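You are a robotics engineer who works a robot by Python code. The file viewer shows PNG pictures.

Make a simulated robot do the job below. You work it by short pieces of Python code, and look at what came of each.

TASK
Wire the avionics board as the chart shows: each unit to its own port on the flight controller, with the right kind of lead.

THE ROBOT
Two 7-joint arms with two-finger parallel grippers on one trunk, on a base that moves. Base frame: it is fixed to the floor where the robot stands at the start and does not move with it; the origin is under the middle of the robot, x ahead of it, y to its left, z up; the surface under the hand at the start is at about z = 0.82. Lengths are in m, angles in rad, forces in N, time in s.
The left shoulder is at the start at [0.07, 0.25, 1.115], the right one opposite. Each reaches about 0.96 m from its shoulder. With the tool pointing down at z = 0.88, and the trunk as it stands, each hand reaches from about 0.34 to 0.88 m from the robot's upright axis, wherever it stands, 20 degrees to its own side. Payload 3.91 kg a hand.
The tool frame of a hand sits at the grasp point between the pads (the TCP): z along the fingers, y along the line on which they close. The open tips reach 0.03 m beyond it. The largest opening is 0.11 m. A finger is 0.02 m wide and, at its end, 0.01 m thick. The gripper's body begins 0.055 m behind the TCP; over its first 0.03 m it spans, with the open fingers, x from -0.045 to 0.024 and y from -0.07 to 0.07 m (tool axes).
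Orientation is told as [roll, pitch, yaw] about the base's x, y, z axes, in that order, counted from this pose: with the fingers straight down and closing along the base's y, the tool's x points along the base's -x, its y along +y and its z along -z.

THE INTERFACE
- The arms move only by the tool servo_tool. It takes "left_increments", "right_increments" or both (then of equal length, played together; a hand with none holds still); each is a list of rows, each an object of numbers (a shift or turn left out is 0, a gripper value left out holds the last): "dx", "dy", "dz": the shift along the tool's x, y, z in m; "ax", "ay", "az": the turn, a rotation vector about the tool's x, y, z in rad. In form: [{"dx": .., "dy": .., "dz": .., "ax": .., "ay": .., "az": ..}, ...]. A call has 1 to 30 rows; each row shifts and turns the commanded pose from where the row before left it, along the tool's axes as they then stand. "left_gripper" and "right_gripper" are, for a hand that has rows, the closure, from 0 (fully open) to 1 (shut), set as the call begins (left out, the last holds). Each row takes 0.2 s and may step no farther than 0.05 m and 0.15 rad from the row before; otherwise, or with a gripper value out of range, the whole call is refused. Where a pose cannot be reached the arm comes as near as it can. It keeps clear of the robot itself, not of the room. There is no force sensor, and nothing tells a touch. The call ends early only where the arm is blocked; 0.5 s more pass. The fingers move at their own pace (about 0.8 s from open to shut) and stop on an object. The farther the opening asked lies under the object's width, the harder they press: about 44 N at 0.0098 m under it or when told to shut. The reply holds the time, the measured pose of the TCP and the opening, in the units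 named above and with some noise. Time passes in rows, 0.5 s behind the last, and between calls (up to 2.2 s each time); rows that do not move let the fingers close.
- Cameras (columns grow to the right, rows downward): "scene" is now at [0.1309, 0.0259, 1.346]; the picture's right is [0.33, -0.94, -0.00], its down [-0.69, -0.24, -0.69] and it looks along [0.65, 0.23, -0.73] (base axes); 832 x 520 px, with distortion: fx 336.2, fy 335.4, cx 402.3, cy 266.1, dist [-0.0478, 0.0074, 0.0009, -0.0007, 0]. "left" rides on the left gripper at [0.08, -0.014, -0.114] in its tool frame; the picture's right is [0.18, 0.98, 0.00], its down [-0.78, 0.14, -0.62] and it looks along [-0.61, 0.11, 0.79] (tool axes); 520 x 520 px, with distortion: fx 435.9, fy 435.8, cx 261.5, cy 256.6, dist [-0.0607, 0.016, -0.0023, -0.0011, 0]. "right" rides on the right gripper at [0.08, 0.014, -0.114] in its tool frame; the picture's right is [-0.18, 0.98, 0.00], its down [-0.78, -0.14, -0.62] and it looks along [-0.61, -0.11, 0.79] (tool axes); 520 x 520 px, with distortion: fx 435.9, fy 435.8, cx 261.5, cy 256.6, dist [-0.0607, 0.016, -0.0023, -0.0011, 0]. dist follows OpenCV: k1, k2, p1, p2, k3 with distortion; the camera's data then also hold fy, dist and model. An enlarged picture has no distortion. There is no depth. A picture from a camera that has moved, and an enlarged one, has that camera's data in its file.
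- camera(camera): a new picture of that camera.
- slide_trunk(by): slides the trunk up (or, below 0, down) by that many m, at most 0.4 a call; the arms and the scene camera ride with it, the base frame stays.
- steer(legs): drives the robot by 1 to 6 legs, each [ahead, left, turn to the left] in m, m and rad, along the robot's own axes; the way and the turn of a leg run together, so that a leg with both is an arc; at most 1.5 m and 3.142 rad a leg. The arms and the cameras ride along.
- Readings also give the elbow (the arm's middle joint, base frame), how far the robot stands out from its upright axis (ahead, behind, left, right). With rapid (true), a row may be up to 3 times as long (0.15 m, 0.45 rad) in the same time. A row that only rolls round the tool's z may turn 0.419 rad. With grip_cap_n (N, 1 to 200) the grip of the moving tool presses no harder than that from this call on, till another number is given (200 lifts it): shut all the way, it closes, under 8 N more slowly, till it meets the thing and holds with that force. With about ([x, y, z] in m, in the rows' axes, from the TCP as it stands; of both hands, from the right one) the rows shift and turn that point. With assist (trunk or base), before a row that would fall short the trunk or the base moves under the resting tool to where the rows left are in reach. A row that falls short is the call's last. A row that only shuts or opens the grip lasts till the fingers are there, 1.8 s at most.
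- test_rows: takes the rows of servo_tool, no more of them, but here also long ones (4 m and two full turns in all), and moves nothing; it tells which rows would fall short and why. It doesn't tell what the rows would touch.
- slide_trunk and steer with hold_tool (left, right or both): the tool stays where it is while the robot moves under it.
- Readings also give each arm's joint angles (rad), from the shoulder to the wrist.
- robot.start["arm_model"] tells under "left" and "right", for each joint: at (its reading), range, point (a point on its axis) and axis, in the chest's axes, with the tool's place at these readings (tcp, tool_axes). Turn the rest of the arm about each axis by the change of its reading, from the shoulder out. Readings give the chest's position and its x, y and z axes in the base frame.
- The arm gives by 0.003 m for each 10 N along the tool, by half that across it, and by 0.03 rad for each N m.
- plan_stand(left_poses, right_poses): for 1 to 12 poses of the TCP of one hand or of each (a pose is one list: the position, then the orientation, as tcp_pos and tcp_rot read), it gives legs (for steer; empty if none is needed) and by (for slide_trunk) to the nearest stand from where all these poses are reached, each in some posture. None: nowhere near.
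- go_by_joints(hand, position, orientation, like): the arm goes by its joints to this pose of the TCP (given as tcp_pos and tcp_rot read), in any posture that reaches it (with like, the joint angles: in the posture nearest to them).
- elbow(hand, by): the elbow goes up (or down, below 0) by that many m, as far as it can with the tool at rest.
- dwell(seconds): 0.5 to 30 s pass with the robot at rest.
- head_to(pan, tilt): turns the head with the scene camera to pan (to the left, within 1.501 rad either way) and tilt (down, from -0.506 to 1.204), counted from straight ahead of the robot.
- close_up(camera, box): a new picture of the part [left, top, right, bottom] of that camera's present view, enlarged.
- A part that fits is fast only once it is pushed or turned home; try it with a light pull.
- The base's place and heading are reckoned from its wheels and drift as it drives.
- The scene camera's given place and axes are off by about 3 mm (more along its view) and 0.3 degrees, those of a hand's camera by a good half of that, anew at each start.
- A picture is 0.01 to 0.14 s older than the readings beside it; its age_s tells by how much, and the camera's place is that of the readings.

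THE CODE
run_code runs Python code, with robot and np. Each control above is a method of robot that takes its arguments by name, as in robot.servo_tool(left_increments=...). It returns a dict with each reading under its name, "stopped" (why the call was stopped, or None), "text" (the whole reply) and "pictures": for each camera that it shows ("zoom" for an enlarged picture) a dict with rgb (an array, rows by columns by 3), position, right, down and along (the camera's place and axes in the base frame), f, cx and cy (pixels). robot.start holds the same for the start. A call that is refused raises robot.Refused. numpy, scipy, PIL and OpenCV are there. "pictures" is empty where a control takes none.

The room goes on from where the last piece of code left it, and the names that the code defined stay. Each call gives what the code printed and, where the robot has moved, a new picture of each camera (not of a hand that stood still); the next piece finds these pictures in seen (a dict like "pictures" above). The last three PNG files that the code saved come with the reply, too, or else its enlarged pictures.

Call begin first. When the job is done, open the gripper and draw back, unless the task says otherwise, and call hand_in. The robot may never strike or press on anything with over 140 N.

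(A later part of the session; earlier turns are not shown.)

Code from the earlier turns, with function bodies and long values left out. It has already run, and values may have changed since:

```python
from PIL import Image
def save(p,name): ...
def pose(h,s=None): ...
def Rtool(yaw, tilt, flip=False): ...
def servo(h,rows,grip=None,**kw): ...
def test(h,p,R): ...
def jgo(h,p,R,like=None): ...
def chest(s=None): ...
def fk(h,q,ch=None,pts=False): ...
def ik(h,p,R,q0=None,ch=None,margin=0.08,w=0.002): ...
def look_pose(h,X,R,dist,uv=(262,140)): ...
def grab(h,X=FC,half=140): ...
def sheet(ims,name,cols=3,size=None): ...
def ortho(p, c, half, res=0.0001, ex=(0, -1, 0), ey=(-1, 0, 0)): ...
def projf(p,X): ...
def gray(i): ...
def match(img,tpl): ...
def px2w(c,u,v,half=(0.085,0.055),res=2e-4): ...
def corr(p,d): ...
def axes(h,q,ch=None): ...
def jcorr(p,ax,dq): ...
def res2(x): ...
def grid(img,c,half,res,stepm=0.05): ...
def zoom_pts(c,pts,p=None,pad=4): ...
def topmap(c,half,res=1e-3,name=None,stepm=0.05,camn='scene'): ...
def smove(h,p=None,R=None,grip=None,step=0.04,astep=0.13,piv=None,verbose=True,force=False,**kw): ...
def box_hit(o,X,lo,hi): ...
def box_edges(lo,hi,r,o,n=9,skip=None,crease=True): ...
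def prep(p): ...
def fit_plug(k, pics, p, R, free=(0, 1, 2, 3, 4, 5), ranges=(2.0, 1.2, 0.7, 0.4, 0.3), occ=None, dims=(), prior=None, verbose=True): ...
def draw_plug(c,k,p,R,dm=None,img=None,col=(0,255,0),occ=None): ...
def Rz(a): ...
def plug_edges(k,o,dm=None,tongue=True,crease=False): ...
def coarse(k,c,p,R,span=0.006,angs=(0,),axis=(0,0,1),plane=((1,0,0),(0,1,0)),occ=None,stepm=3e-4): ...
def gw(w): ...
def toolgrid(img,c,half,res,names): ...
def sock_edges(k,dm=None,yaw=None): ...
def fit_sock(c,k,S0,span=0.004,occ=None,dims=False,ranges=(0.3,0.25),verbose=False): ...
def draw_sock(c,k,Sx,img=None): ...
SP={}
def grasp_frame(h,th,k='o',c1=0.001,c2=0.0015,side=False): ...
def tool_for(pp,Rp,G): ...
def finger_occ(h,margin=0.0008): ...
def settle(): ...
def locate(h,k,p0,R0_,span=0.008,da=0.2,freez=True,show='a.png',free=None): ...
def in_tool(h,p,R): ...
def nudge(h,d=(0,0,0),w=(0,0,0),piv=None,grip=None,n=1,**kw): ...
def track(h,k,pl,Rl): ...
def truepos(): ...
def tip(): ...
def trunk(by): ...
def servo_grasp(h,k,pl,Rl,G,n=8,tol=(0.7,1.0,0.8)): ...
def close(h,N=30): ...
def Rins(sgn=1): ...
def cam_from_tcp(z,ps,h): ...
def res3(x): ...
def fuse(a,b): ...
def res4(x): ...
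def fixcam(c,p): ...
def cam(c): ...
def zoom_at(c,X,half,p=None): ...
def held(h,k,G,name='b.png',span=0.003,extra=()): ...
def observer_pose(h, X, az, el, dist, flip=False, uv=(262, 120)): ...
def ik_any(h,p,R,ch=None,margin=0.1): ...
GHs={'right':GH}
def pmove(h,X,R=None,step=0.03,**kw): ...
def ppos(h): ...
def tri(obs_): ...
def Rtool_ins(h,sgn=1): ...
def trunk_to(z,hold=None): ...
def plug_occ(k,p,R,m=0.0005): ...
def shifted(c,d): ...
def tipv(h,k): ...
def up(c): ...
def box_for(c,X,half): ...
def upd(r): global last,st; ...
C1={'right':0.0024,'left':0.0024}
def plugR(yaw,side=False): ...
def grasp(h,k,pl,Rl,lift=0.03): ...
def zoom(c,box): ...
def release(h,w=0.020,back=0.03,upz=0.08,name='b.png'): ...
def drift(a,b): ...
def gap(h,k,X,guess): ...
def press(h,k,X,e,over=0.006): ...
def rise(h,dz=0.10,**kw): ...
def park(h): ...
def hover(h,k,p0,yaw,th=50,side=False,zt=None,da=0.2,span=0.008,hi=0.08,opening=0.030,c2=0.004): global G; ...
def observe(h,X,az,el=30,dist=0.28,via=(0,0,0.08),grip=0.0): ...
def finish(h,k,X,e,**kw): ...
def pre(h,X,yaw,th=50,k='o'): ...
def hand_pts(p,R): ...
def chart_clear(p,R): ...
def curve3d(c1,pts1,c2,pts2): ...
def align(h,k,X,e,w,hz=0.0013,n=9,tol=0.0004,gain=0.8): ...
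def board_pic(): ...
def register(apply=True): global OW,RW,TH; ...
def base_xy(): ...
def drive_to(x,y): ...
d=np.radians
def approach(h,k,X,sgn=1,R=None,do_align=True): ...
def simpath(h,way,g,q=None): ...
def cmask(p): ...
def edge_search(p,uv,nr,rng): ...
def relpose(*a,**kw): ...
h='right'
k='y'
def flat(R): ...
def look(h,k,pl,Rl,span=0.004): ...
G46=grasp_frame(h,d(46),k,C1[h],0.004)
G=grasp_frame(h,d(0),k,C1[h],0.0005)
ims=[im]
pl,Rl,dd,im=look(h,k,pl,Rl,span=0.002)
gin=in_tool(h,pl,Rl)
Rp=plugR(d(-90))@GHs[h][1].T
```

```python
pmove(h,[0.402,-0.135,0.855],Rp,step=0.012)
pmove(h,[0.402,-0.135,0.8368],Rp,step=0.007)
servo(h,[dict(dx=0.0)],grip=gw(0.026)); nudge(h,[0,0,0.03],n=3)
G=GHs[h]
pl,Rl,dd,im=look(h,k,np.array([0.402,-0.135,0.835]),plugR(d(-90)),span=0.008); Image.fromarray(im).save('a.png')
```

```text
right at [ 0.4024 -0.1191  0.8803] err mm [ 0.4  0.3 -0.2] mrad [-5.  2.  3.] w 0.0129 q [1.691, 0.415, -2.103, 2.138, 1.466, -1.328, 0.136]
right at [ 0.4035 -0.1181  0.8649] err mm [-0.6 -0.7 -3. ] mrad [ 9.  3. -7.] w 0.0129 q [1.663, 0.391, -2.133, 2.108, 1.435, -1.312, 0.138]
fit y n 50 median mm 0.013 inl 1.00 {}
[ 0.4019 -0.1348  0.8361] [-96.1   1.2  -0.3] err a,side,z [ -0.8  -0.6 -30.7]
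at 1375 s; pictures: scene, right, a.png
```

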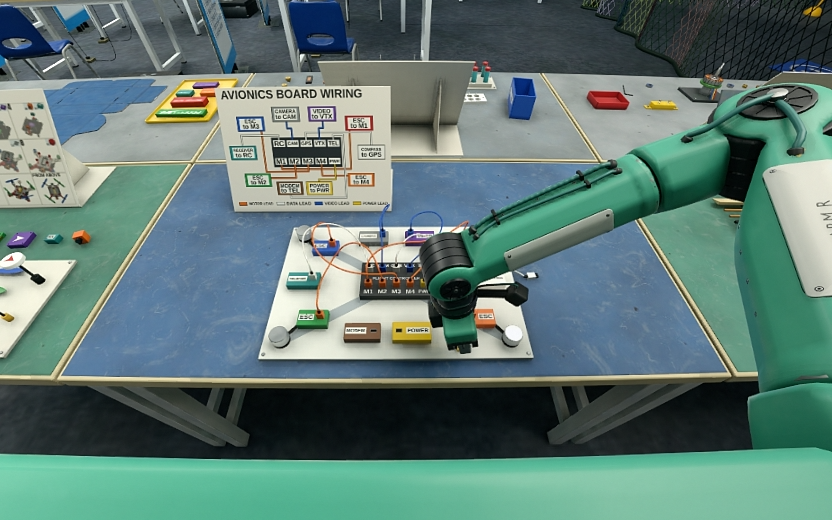

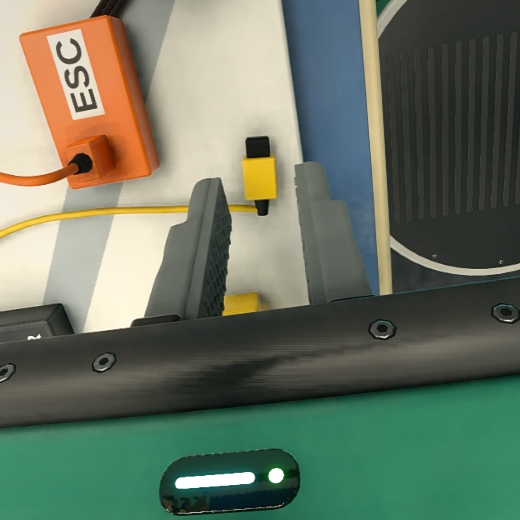

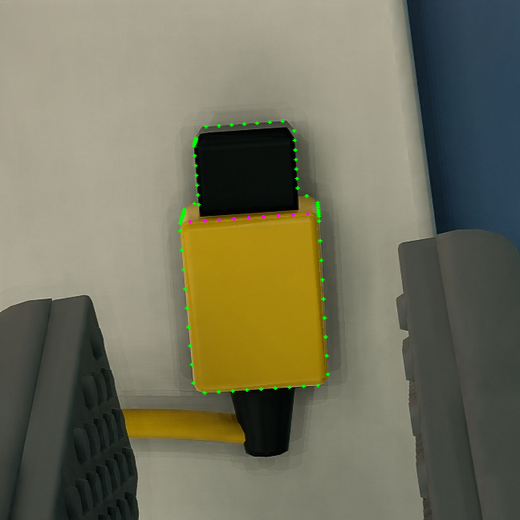

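```python
nudge(h,[0,0,0.04],n=2)
pl,Rl=hover(h,k,[0.402,-0.1348],d(-96),th=46,zt=0.83,da=0.15,span=.005,opening=.026)
grasp(h,k,pl,Rl,lift=0.04)
print(ppos(h))
```

```text
right at [ 0.4068 -0.1044  0.9402] err mm [-1.4  2.   0.2] mrad [ 6. -3.  1.] w 0.0261 q [1.785, 0.075, -2.149, 1.93, 1.817, -1.752, 0.262]
fit y n 71 median mm 0.038 inl 0.92 {}
plug fixed-z [ 0.402  -0.1331  0.835 ] free [ 0.4021 -0.1334  0.8338] yaw deg -96.0 a_z 0.000
 grasp err a,side,z mm [-1.6  0.9 -2.2] mrad [-0. -3.  4.]
 grasp err a,side,z mm [-0.1 -0.8 -3.4] mrad [-2. -3.  4.]
 grasp err a,side,z mm [ 1.1 -0.9 -1.8] mrad [-1. -5.  7.]
 grasp err a,side,z mm [ 0.8 -0.4 -1. ] mrad [-0. -3. 18.]
fit y n 42 median mm 0.010 inl 1.00 {}
held: in tool [ 0.0055 -0.0004  0.0405] slip mm (a,w,t) [0.38 0.38 1.26] turn deg [-0.1 -2.2  1.2] width 0.0127
[ 0.4016 -0.1349  0.8774]
at 1384 s; pictures: scene, right, a.png, b.png
```

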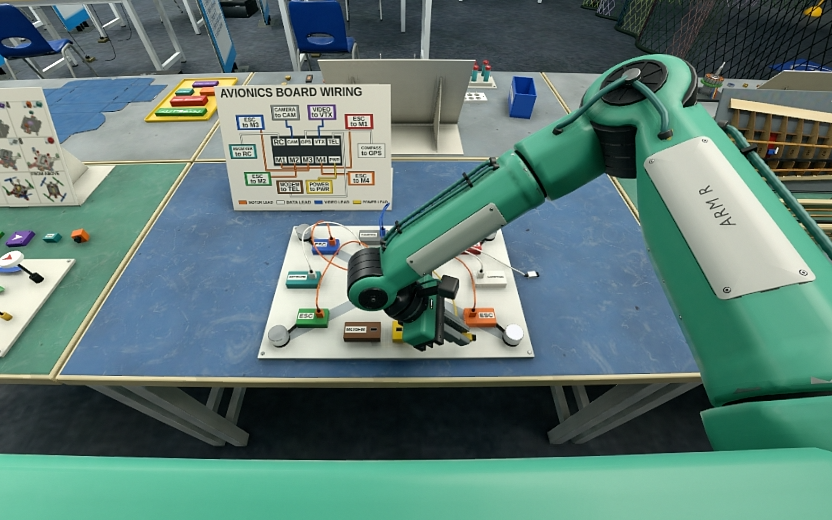

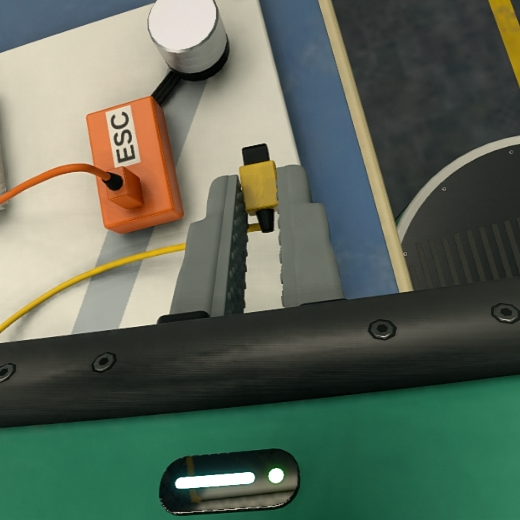

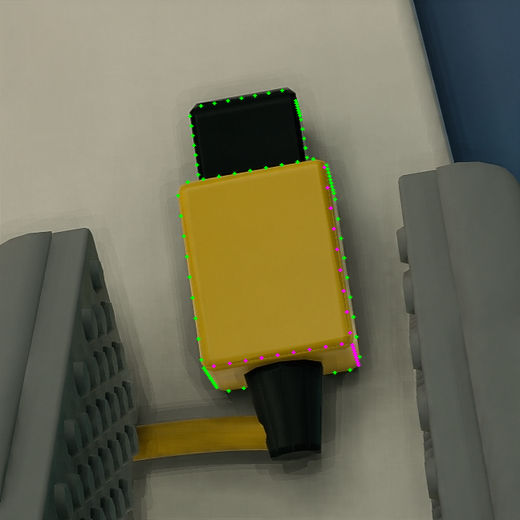

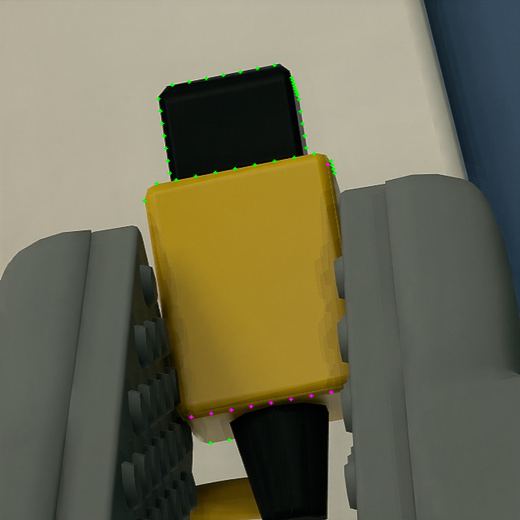

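```python
X=SP['POWER']
pmove(h,[0.41,-0.13,0.93],Rtool(d(55),d(-5)),step=0.015)
pmove(h,[0.42,-0.08,0.935],Rtool(d(15),d(30)),step=0.015)
pmove(h,X+[0,0,0.05],Rtool_ins(h),step=0.015)
for az in (60,70,78):
    p,R=observer_pose('left',X,d(az),d(32),0.29); print(az,np.round(p,3),test('left',p,R)[:120])
observe('left',X,72,el=32,dist=.29,via=(0,0.04,0.08),grip=gw(0.08))
Image.fromarray(up(zoom_at('left',X+[0,0,0.03],130))).save('a.png')
```

```text
right at [ 0.4154 -0.1208  0.9703] err mm [-0.6 -1.6 -0.5] mrad [ 6. -0. -2.] w 0.0127 q [1.845, 0.56, -1.983, 2.199, 1.66, -1.302, 0.599]
right at [ 0.405  -0.0844  0.9733] err mm [-0.   0.8 -0.5] mrad [-5.  1. -9.] w 0.0127 q [1.738, 0.539, -1.965, 2.48, 0.873, -1.351, 1.803]
right at [ 0.4109 -0.0066  0.9286] err mm [-0.5  1.3  3.3] mrad [2. 3. 3.] w 0.0127 q [1.541, 0.147, -2.021, 2.307, 0.593, -1.773, 2.274]
60 [0.489 0.094 0.961] every row is in reach
70 [0.471 0.102 0.961] every row is in reach
78 [0.456 0.105 0.961] every row is in reach
left at [0.4676 0.102  0.9624] err mm [-0.6  0.7 -1. ] mrad [ 2. -4. -3.] w 0.0795 q [1.639, 0.873, -1.897, 2.044, 2.033, -0.85, -0.969]
at 1394 s; pictures: scene, right, left, a.png
```

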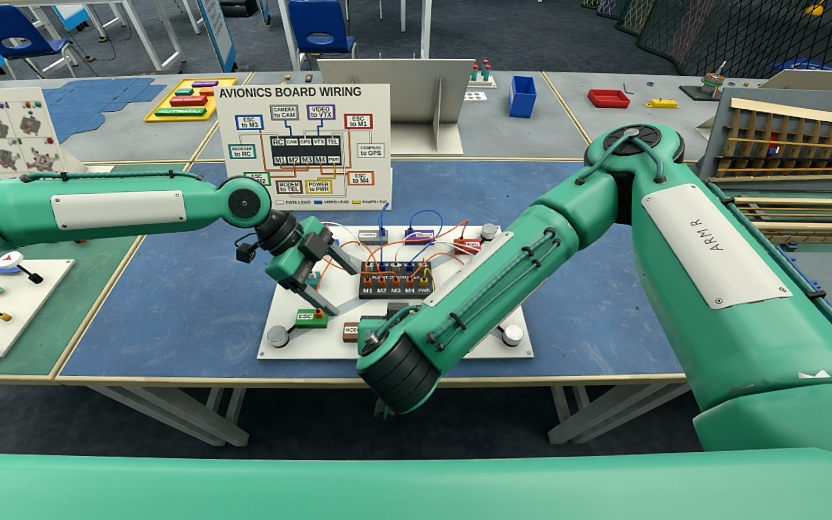

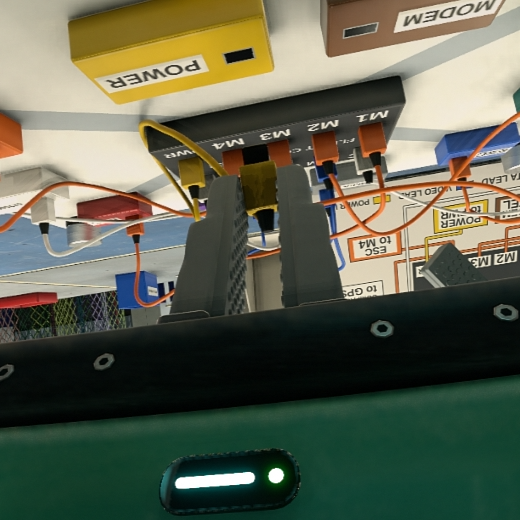

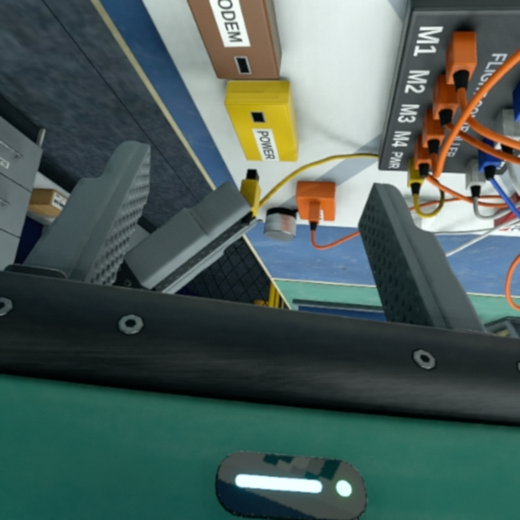

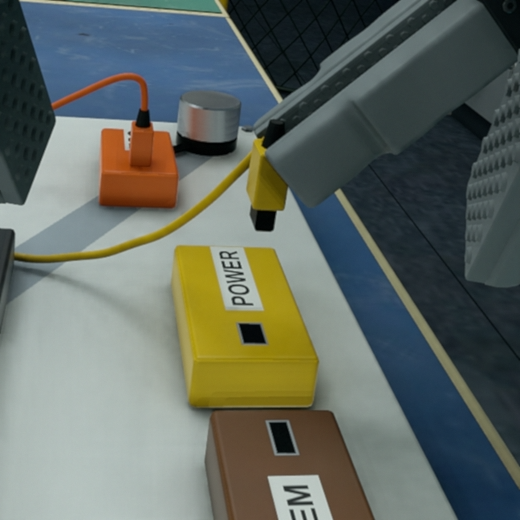

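```python
POLAR=False
e,w=approach(h,k,X,do_align=False)
```

```text
right at [ 0.4107 -0.0036  0.8985] err mm [-0.2 -1.7 -0.6] mrad [3. 2. 2.] w 0.0126 q [1.504, 0.126, -2.07, 2.272, 0.548, -1.759, 2.295]
fit y n 43 median mm 0.013 inl 0.93 {}
held: in tool [ 0.0056 -0.0003  0.0404] slip mm (a,w,t) [ 0.03 -0.05  0.12] turn deg [ 0.  -0.2  0.1] width 0.0126
 tip-socket mm [0.97 2.28 7.92] own view only [0.05 2.39 8.12] tilt deg [-0.7 -1.6 -0.1]
at 1395 s; pictures: scene, right, b.png
```

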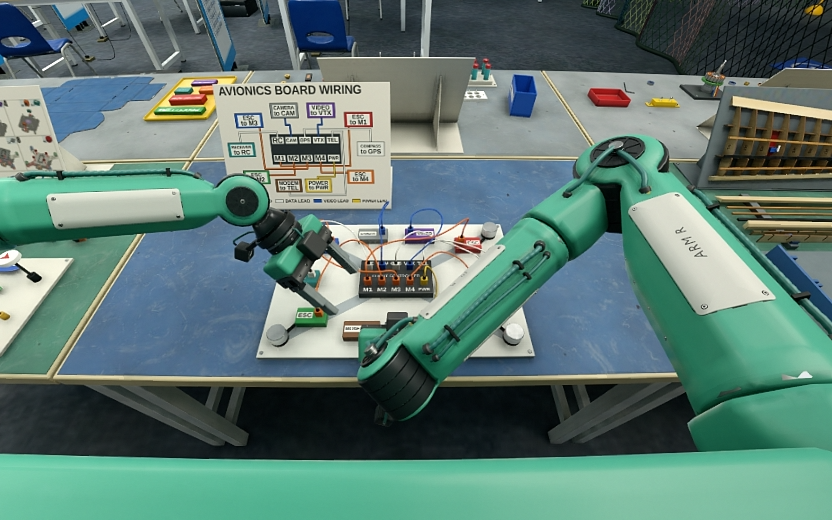

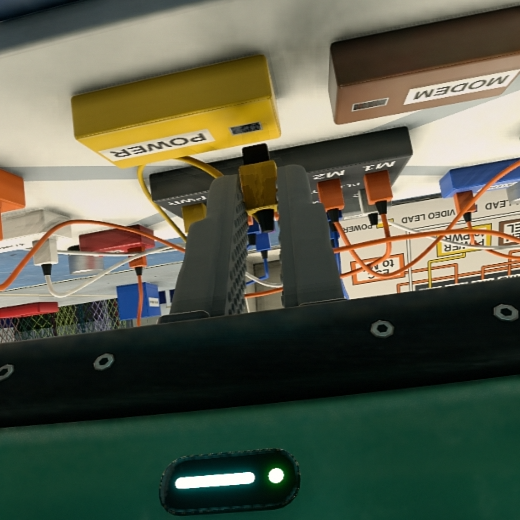

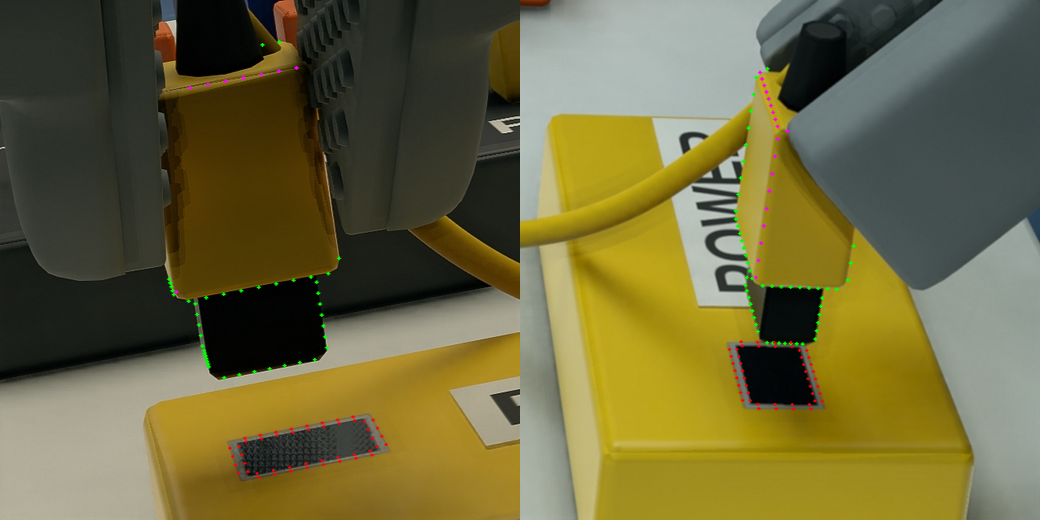

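```python
e,w=align(h,k,X,e,w)
```

```text
cmd [-0.78 -1.82 -3.97] tip-socket mm [0.41 0.19 4.24] own view only [-0.62  0.38  4.49] tilt deg [-1.1  0.2 -0.7]
cmd [-0.19 -0.08 -1.76] tip-socket mm [-0.18 -0.15  2.85] own view only [-1.12  0.03  3.17] tilt deg [-1.1  0.3 -0.8]
cmd [ 0.08  0.07 -0.77] tip-socket mm [-0.91 -0.09  2.17] own view only [-1.56  0.05  2.32] tilt deg [-1.1  0.5 -0.9]
cmd [ 0.41  0.04 -0.43] tip-socket mm [ 0.14 -0.16  1.46] own view only [-0.82 -0.04  1.69] tilt deg [-1. -0. -0.]
at 1398 s; pictures: scene, right, a.png
```

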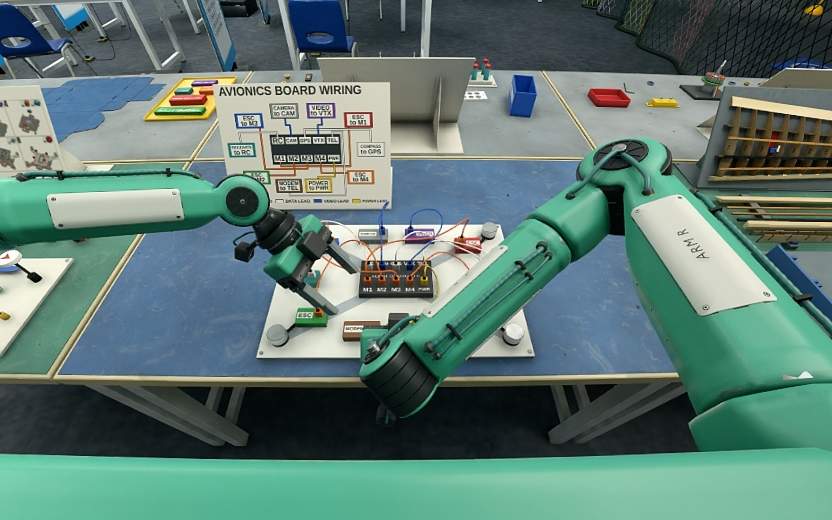

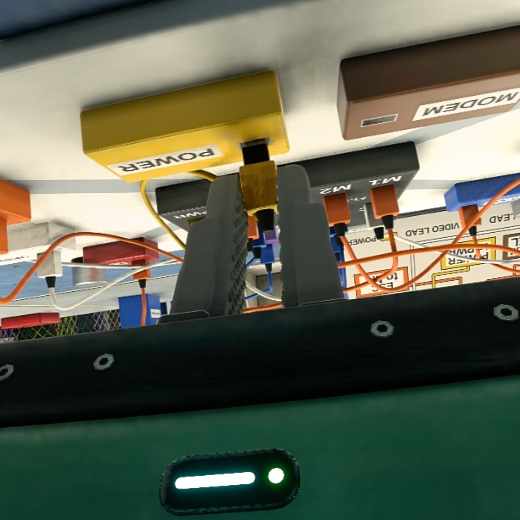

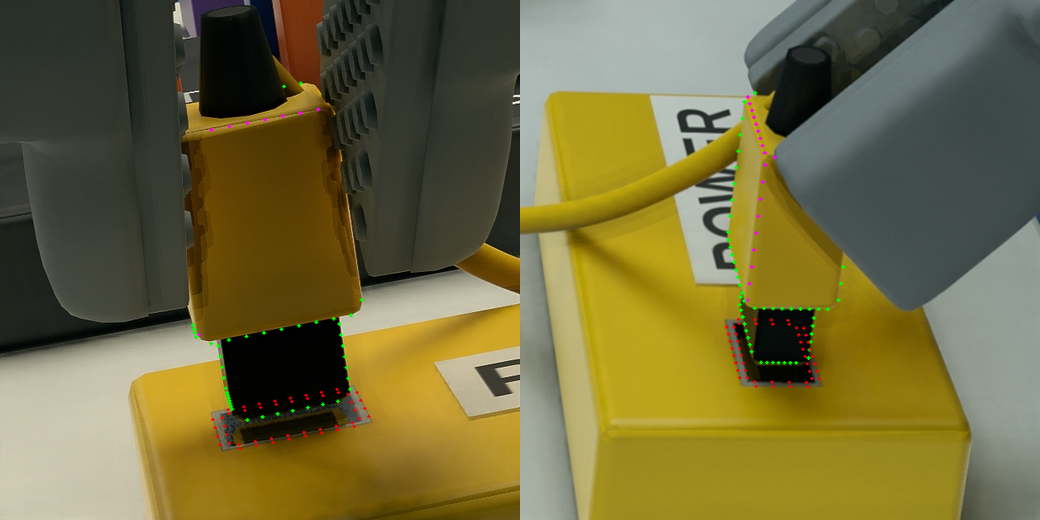

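```python
ok=finish(h,k,X,e,w=0.020)
```

```text
gap mm 6.19
gap mm -0.05
gap mm -0.27 overtravel 0.0080
light pull: gap mm -0.14
ok True
released gap -0.03
at 1403 s; pictures: scene, right, a.png, b.png
```

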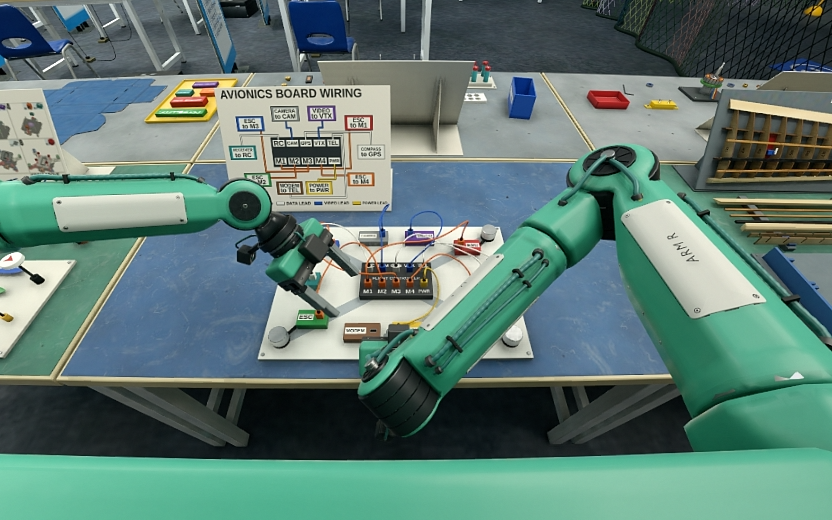

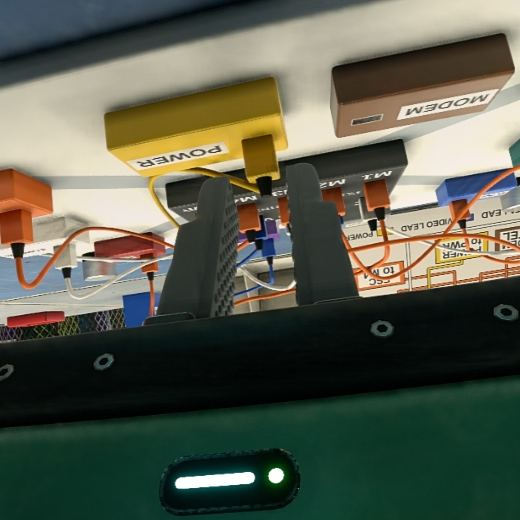

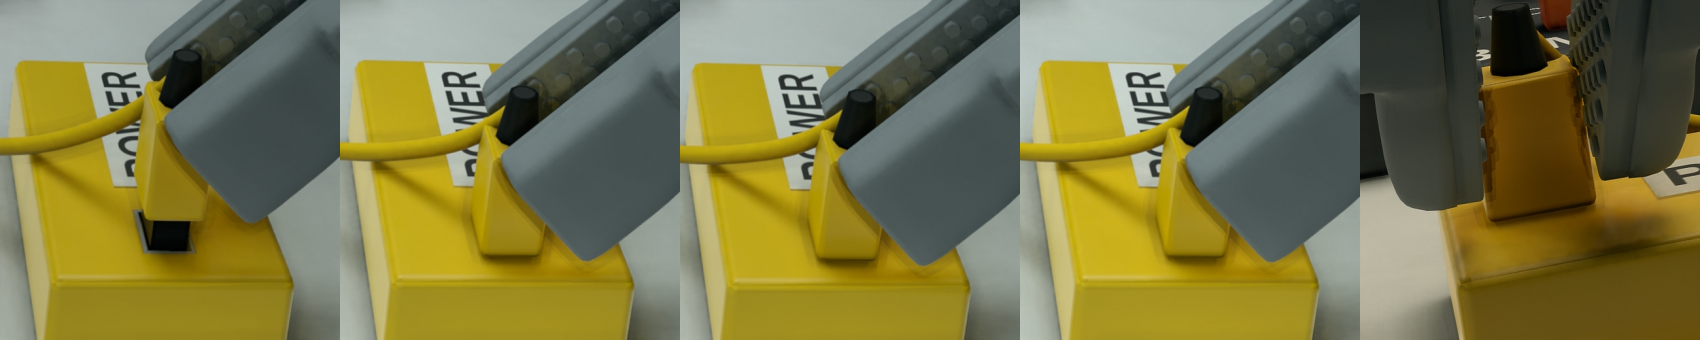

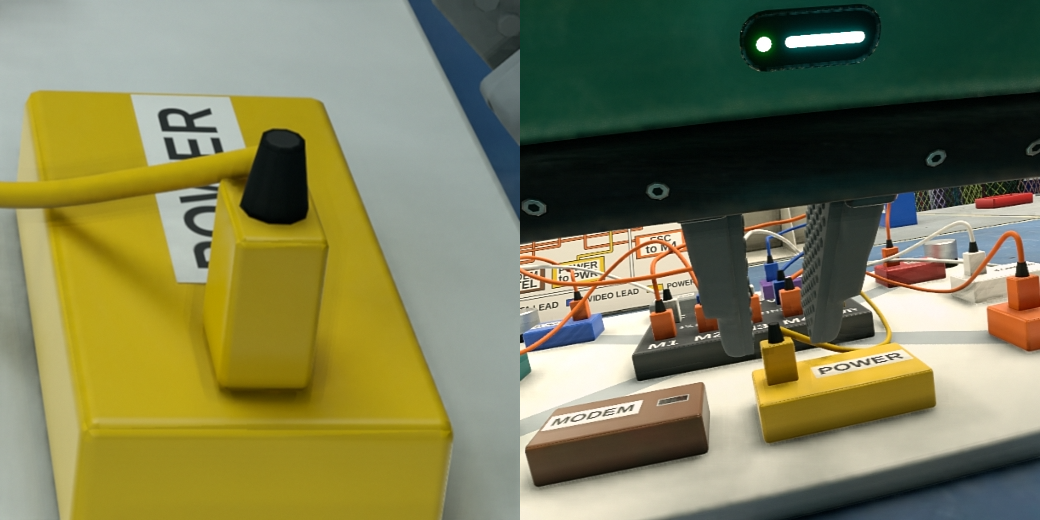

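```python
servo(h,[dict(dz=-0.01)]*1)
rise('left',0.10); park('left')
p,R=pose('right'); smove('right',p+[0.0,0,0.06],Rtool(0,d(35)),verbose=False); smove('right',[0.45,-0.15,1.08],Rtool(0,d(15)),verbose=False); park('right')
h='right';k='w'
G48=grasp_frame(h,d(48),k,C1[h],0.004)
for y_ in (30,15):
    simpath('right',[([0.55,-0.325,0.91],Rtool(d(y_),d(-48))),([0.55,-0.325,0.8245],Rtool(d(y_),d(-48)))],G48)
z=zoom('scene',[340,200,560,370]); save(z,'z.png')
topmap([0.58,-0.27,0.8245],(0.12,0.10),0.0004,'t.png')
```

```text
[0.55, -0.325, 0.91] [ 1.66  0.47 -2.16  1.24  1.96 -1.93  0.13] 0.0000
[0.55, -0.325, 0.8245] [ 1.52  0.42 -2.18  1.12  1.91 -1.83  0.09] 0.0000
[0.55, -0.325, 0.91] [ 1.64  0.51 -2.14  1.15  2.1  -1.93  0.27] 0.0000
[0.55, -0.325, 0.8245] [ 1.5   0.45 -2.16  1.02  2.05 -1.83  0.21] 0.0000
at 1416 s; pictures: scene, right, left, z.png, t.png
```

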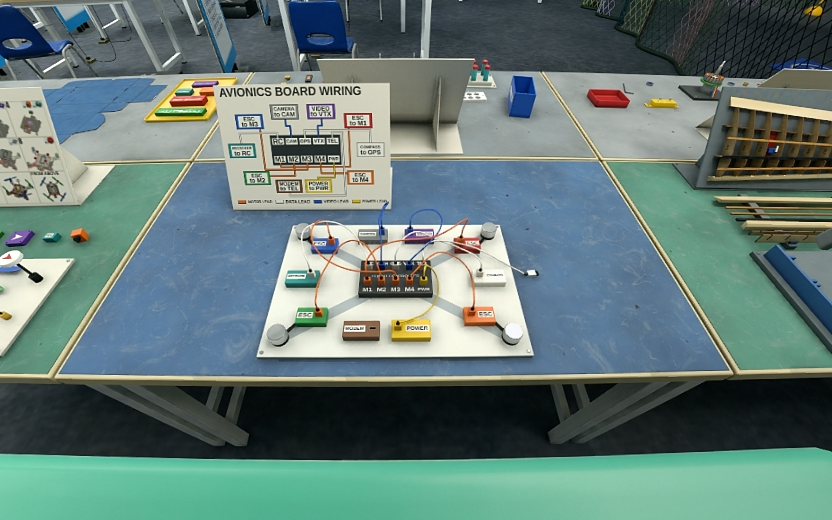

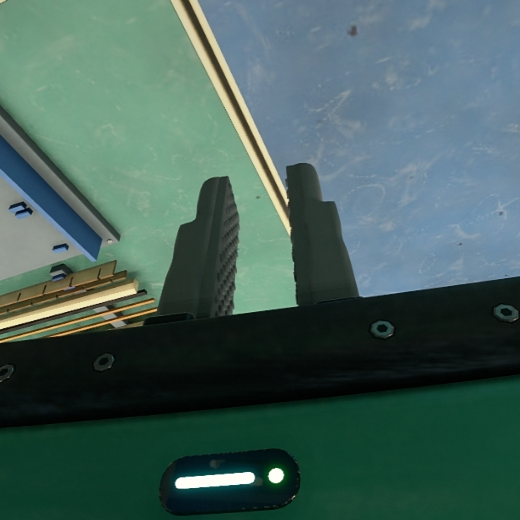

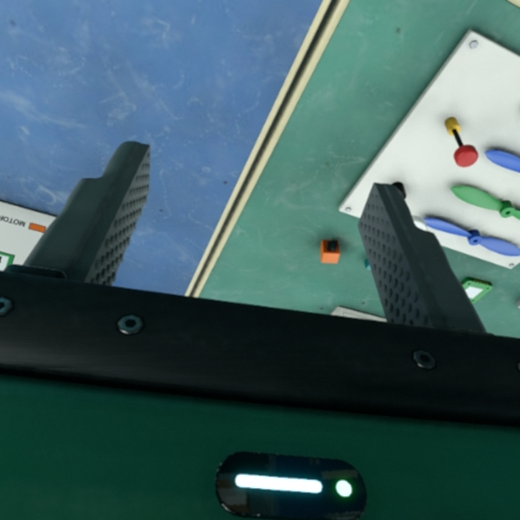

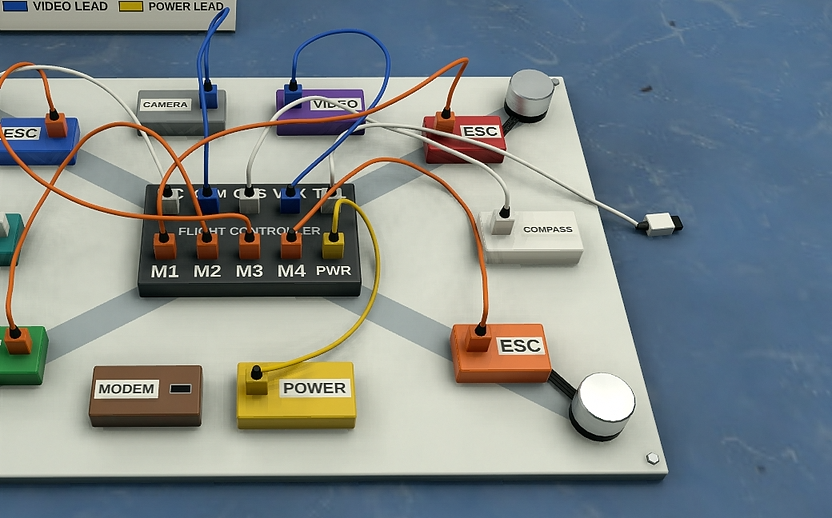

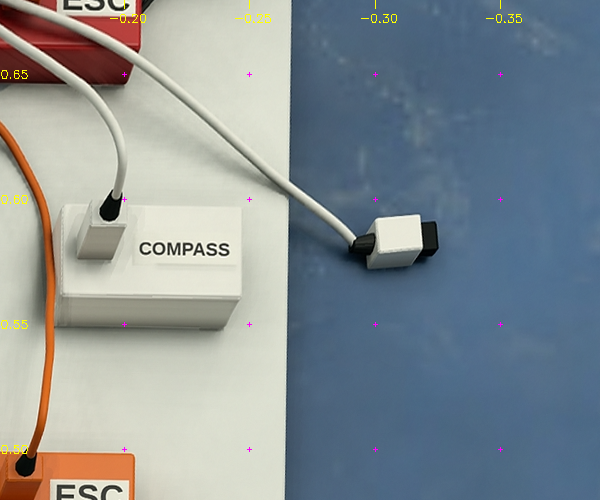

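```python
yaw=d(-88)
smove(h,*pre(h,[0.58,-0.34,1.0],yaw,th=20),grip=gw(0.028))
pl,Rl=hover(h,k,[0.583,-0.316],yaw,th=20,da=0.2,span=.008,opening=.028,c2=0.002)
```

```text
right at [ 0.5766 -0.3131  1.0319] err mm [ 2.6 -3.3 -2.9] mrad [-0.  3. -1.] w 0.0277 q [1.653, 0.843, -1.662, 1.826, 1.403, -1.803, -0.654]
right at [ 0.5854 -0.2928  0.9314] err mm [-3.2 -1.5  2.1] mrad [-2. -4.  0.] w 0.0277 q [1.524, 0.771, -1.724, 1.765, 1.304, -1.681, -0.606]
fit w n 49 median mm 0.015 inl 1.00 {}
plug fixed-z [ 0.5823 -0.3137  0.8245] free [ 0.5824 -0.3136  0.8233] yaw deg -84.7 a_z 0.000
at 1421 s; pictures: scene, right, a.png
```

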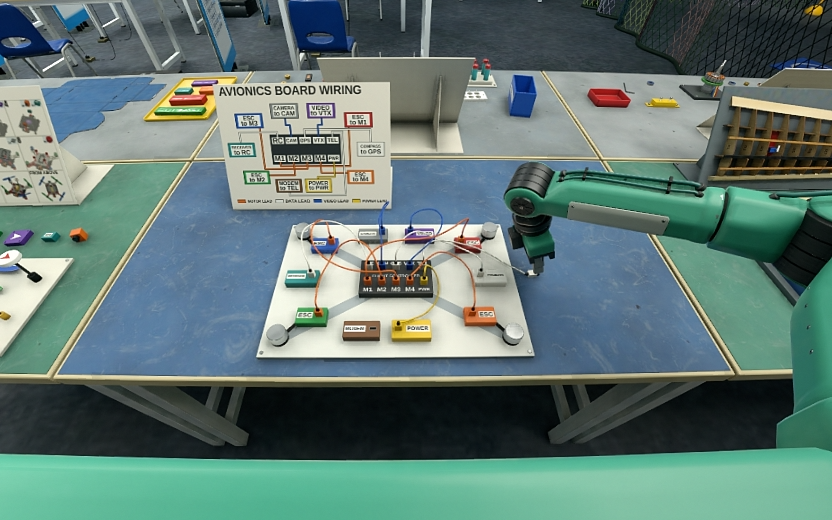

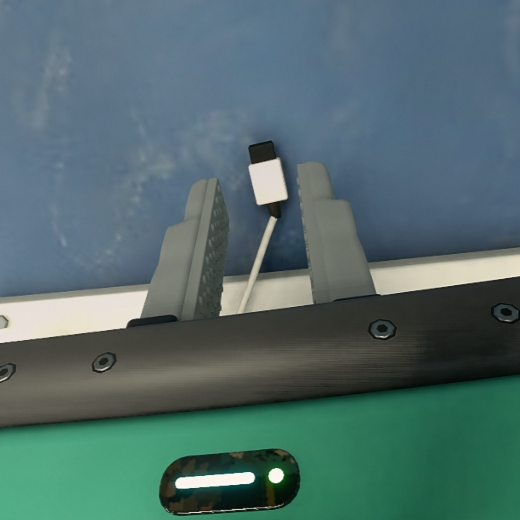

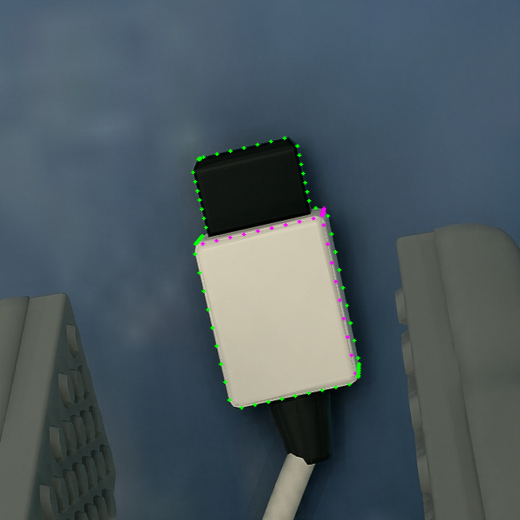

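```python
grasp(h,k,pl,Rl,lift=0.02)
P0=ppos(h); print(P0)
Rn=Rz(d(-66))@pose(h)[1]
pmove(h,[0.56,-0.328,P0[2]],Rn,step=0.012)
pmove(h,[0.56,-0.328,P0[2]-0.018],Rn,step=0.007)
print(ppos(h))
servo(h,[dict(dx=0.0)],grip=gw(0.028)); nudge(h,[0,0,0.03],n=3)
G=GHs[h]
pl,Rl,dd,im=look(h,k,np.array([0.56,-0.328,0.8245]),plugR(d(-150)),span=0.008); Image.fromarray(im).save('a.png')
```

```text
grasp err a,side,z mm [-0.8  0.  -5. ] mrad [ 3. -1.  3.]
 grasp err a,side,z mm [ 0.3  0.3 -0.5] mrad [3. 1. 2.]
fit w n 32 median mm 0.030 inl 1.00 {}
held: in tool [ 0.01   -0.0001  0.0351] slip mm (a,w,t) [-0.26  0.09 -0.58] turn deg [ 0.  -0.3 -0. ] width 0.0126
[ 0.5814 -0.3139  0.8426]
right at [ 0.5776 -0.3177  0.8735] err mm [ 1.   0.2 -1.3] mrad [ 3. -1.  3.] w 0.0126 q [1.356, 0.775, -1.621, 1.531, 1.511, -1.7, 0.257]
right at [ 0.5802 -0.3186  0.8538] err mm [-1.5  1.   0.4] mrad [ 2. -1. -0.] w 0.0126 q [1.328, 0.763, -1.627, 1.504, 1.492, -1.674, 0.243]
[ 0.5615 -0.3291  0.8242]
fit w n 49 median mm 0.007 inl 0.92 {}
[ 0.56   -0.3287  0.825 ] [-138.5    2.     0.1] err a,side,z [  1.1   0.3 -29.9]
at 1431 s; pictures: scene, right, b.png, a.png
```

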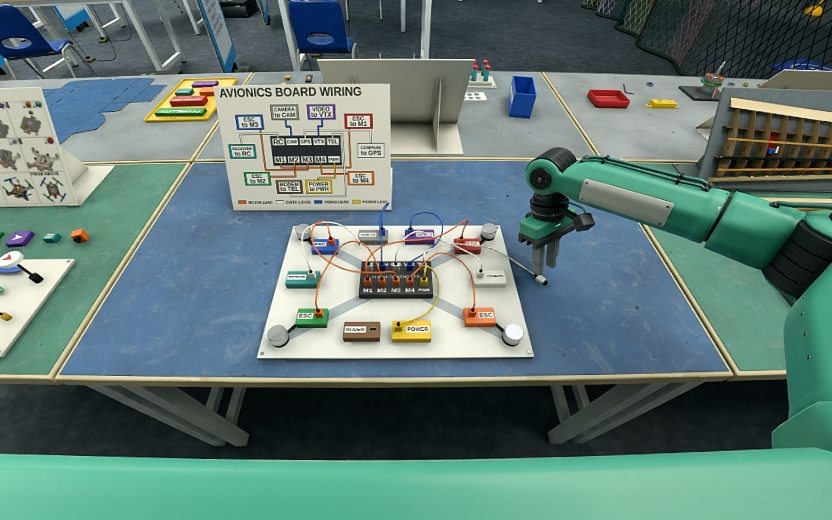

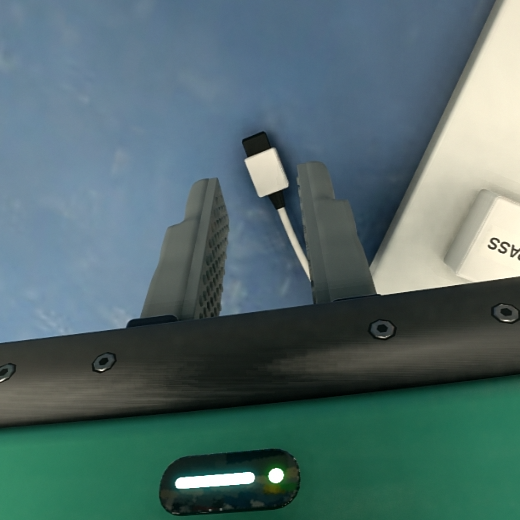

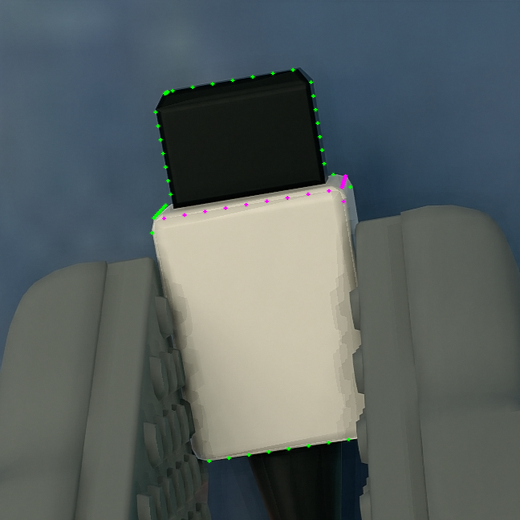

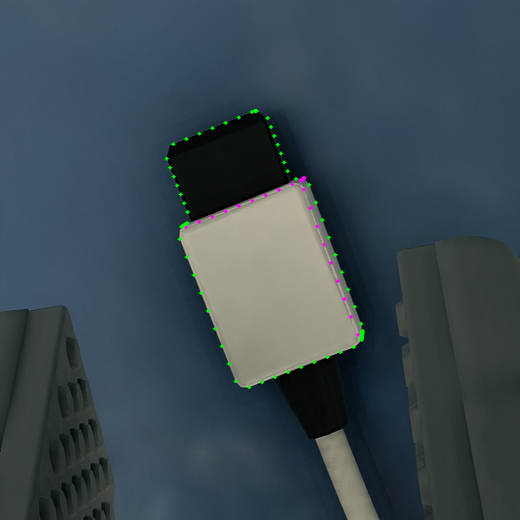

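```python
nudge(h,[0,0,0.03],n=2)
pl,Rl=hover(h,k,[0.56,-0.3287],d(-138.5),th=47,da=0.15,span=.005,opening=.028,hi=0.06)
grasp(h,k,pl,Rl,lift=0.04)
print(ppos(h))
```

```text
right at [ 0.5853 -0.3059  0.9095] err mm [-0.8 -1.1  0.2] mrad [-6. -2.  3.] w 0.0276 q [1.527, 0.506, -1.946, 1.279, 1.682, -1.997, 0.033]
fit w n 75 median mm 0.026 inl 1.00 {}
plug fixed-z [ 0.5597 -0.3291  0.8245] free [ 0.559  -0.33    0.8213] yaw deg -138.0 a_z 0.000
 grasp err a,side,z mm [-1.3  1.4 -5.2] mrad [-2.  4. -8.]
 grasp err a,side,z mm [ 0.7  1.1 -1.5] mrad [-3.  6. -7.]
 grasp err a,side,z mm [-0.2 -0.3 -0.2] mrad [-3.  6. -7.]
fit w n 38 median mm 0.012 inl 1.00 {}
held: in tool [0.0048 0.0003 0.0389] slip mm (a,w,t) [-1.1  -0.34  2.15] turn deg [-0.  -2.3 -0.6] width 0.0126
[ 0.5607 -0.3301  0.866 ]
at 1438 s; pictures: scene, right, a.png, b.png
```

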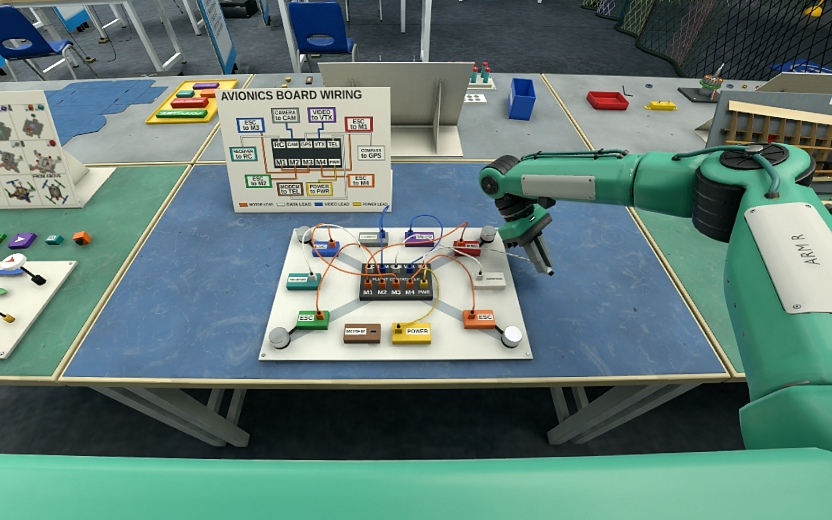

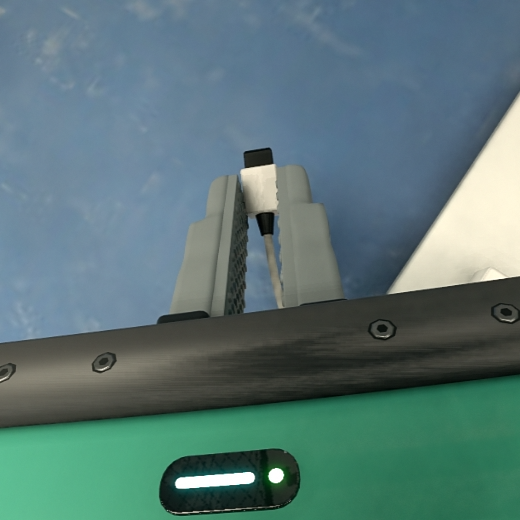

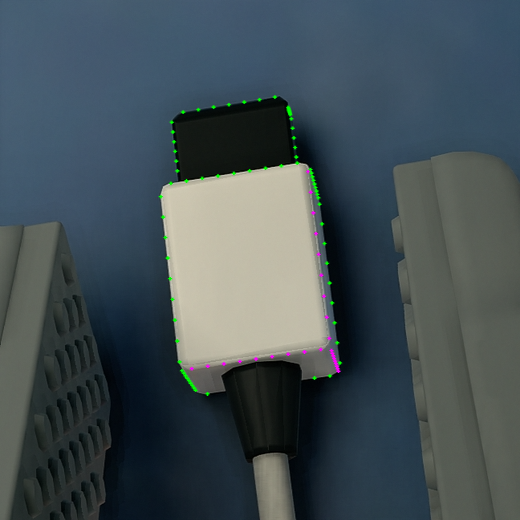

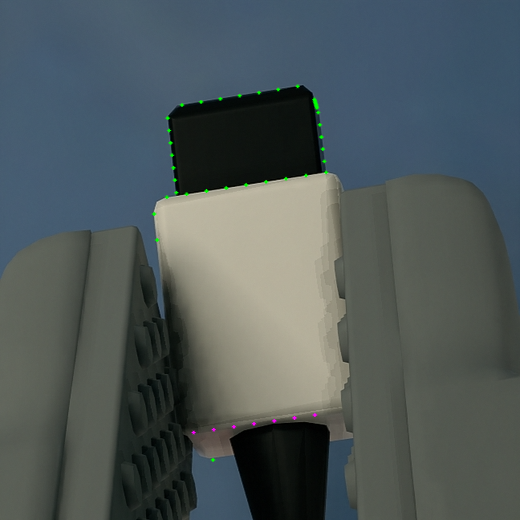

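```python
pmove(h,[0.55,-0.275,0.95],Rtool(d(55),d(-10)),step=0.015)
a=zoom('scene',[380,180,600,345])
pmove(h,[0.49,-0.20,1.02],Rtool(d(45),d(15)),step=0.015)
save(a,'z.png'); Image.fromarray(up(cam('right'))).save('a.png')
```

```text
right at [ 0.5561 -0.2641  0.986 ] err mm [ 0.7 -1.7  1.4] mrad [-0. -1.  1.] w 0.0126 q [1.751, 0.794, -1.874, 1.819, 1.656, -1.543, 0.03]
right at [ 0.4866 -0.2054  1.0602] err mm [-0.2  1.3 -1.4] mrad [-3.  0. -1.] w 0.0126 q [1.824, 0.979, -1.728, 2.203, 1.607, -1.288, 0.431]
at 1442 s; pictures: scene, right, z.png, a.png
```

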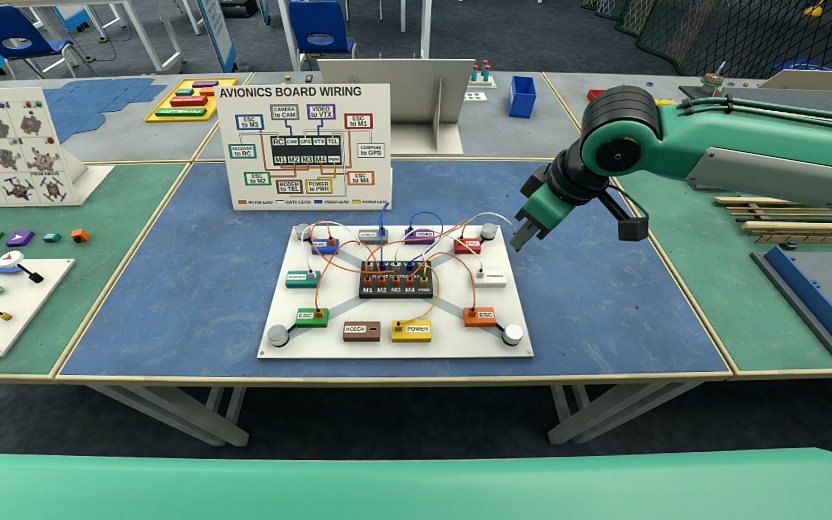

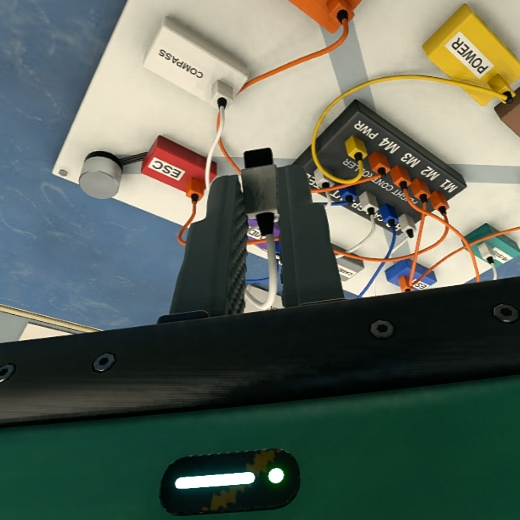

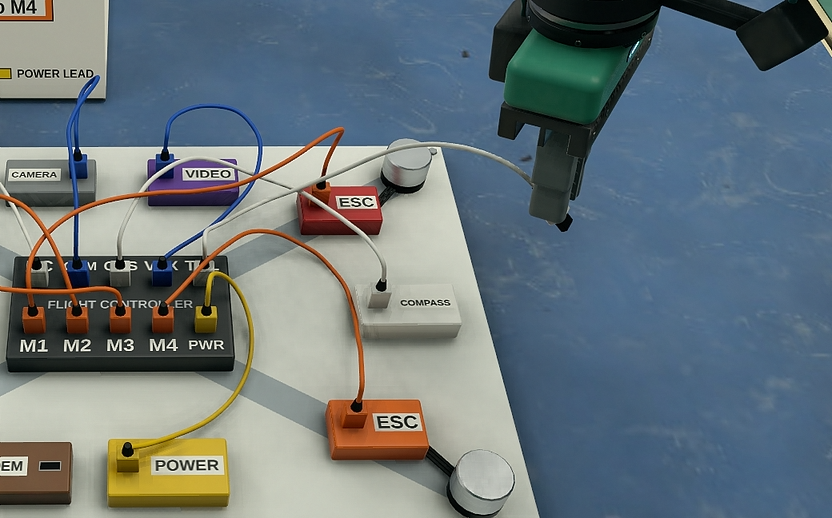

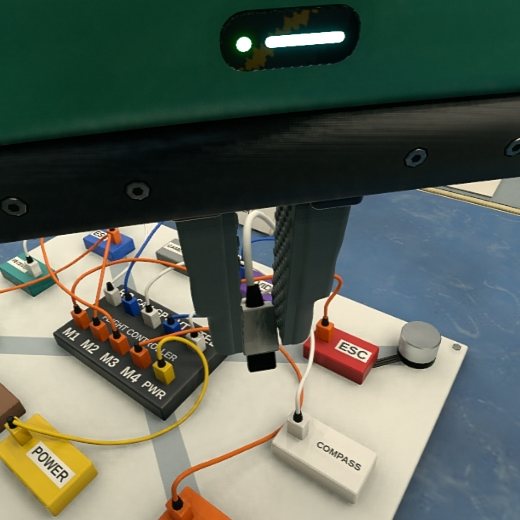

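```python
X=SP['MODEM']
pmove(h,[0.45,-0.06,1.02],Rtool(d(5),d(25)),step=0.02)
pmove(h,[0.437,0.035,0.955],Rtool(0,d(40)),step=0.02)
pmove(h,X+[0,0,0.05],Rtool_ins(h),step=0.015)
observe('left',X,70,el=34,dist=.30,via=(0,0.04,0.08),grip=gw(0.08))
Image.fromarray(up(zoom_at('left',X+[0,0,0.03],130))).save('a.png')
```

```text
right at [ 0.4367 -0.06    1.0554] err mm [ 1.2 -1.3  1.8] mrad [ 4.  7. -2.] w 0.0126 q [1.84, 0.487, -1.724, 2.328, 1.283, -1.471, 1.773]
right at [0.4163 0.0321 0.989 ] err mm [-0.6  2.5 -1.2] mrad [-2. -4.  1.] w 0.0126 q [1.717, 0.087, -1.88, 2.248, 0.927, -1.656, 2.215]
right at [0.4134 0.043  0.9315] err mm [-1.   0.4 -0.8] mrad [-7. -1. -4.] w 0.0126 q [1.639, -0.016, -2.026, 2.194, 0.754, -1.7, 2.33]
left at [0.4701 0.1536 0.971 ] err mm [2.2 0.2 0.4] mrad [-1. -3.  0.] w 0.0795 q [1.759, 0.949, -2.012, 2.035, 2.121, -0.915, -1.126]
at 1453 s; pictures: scene, right, left, a.png
```

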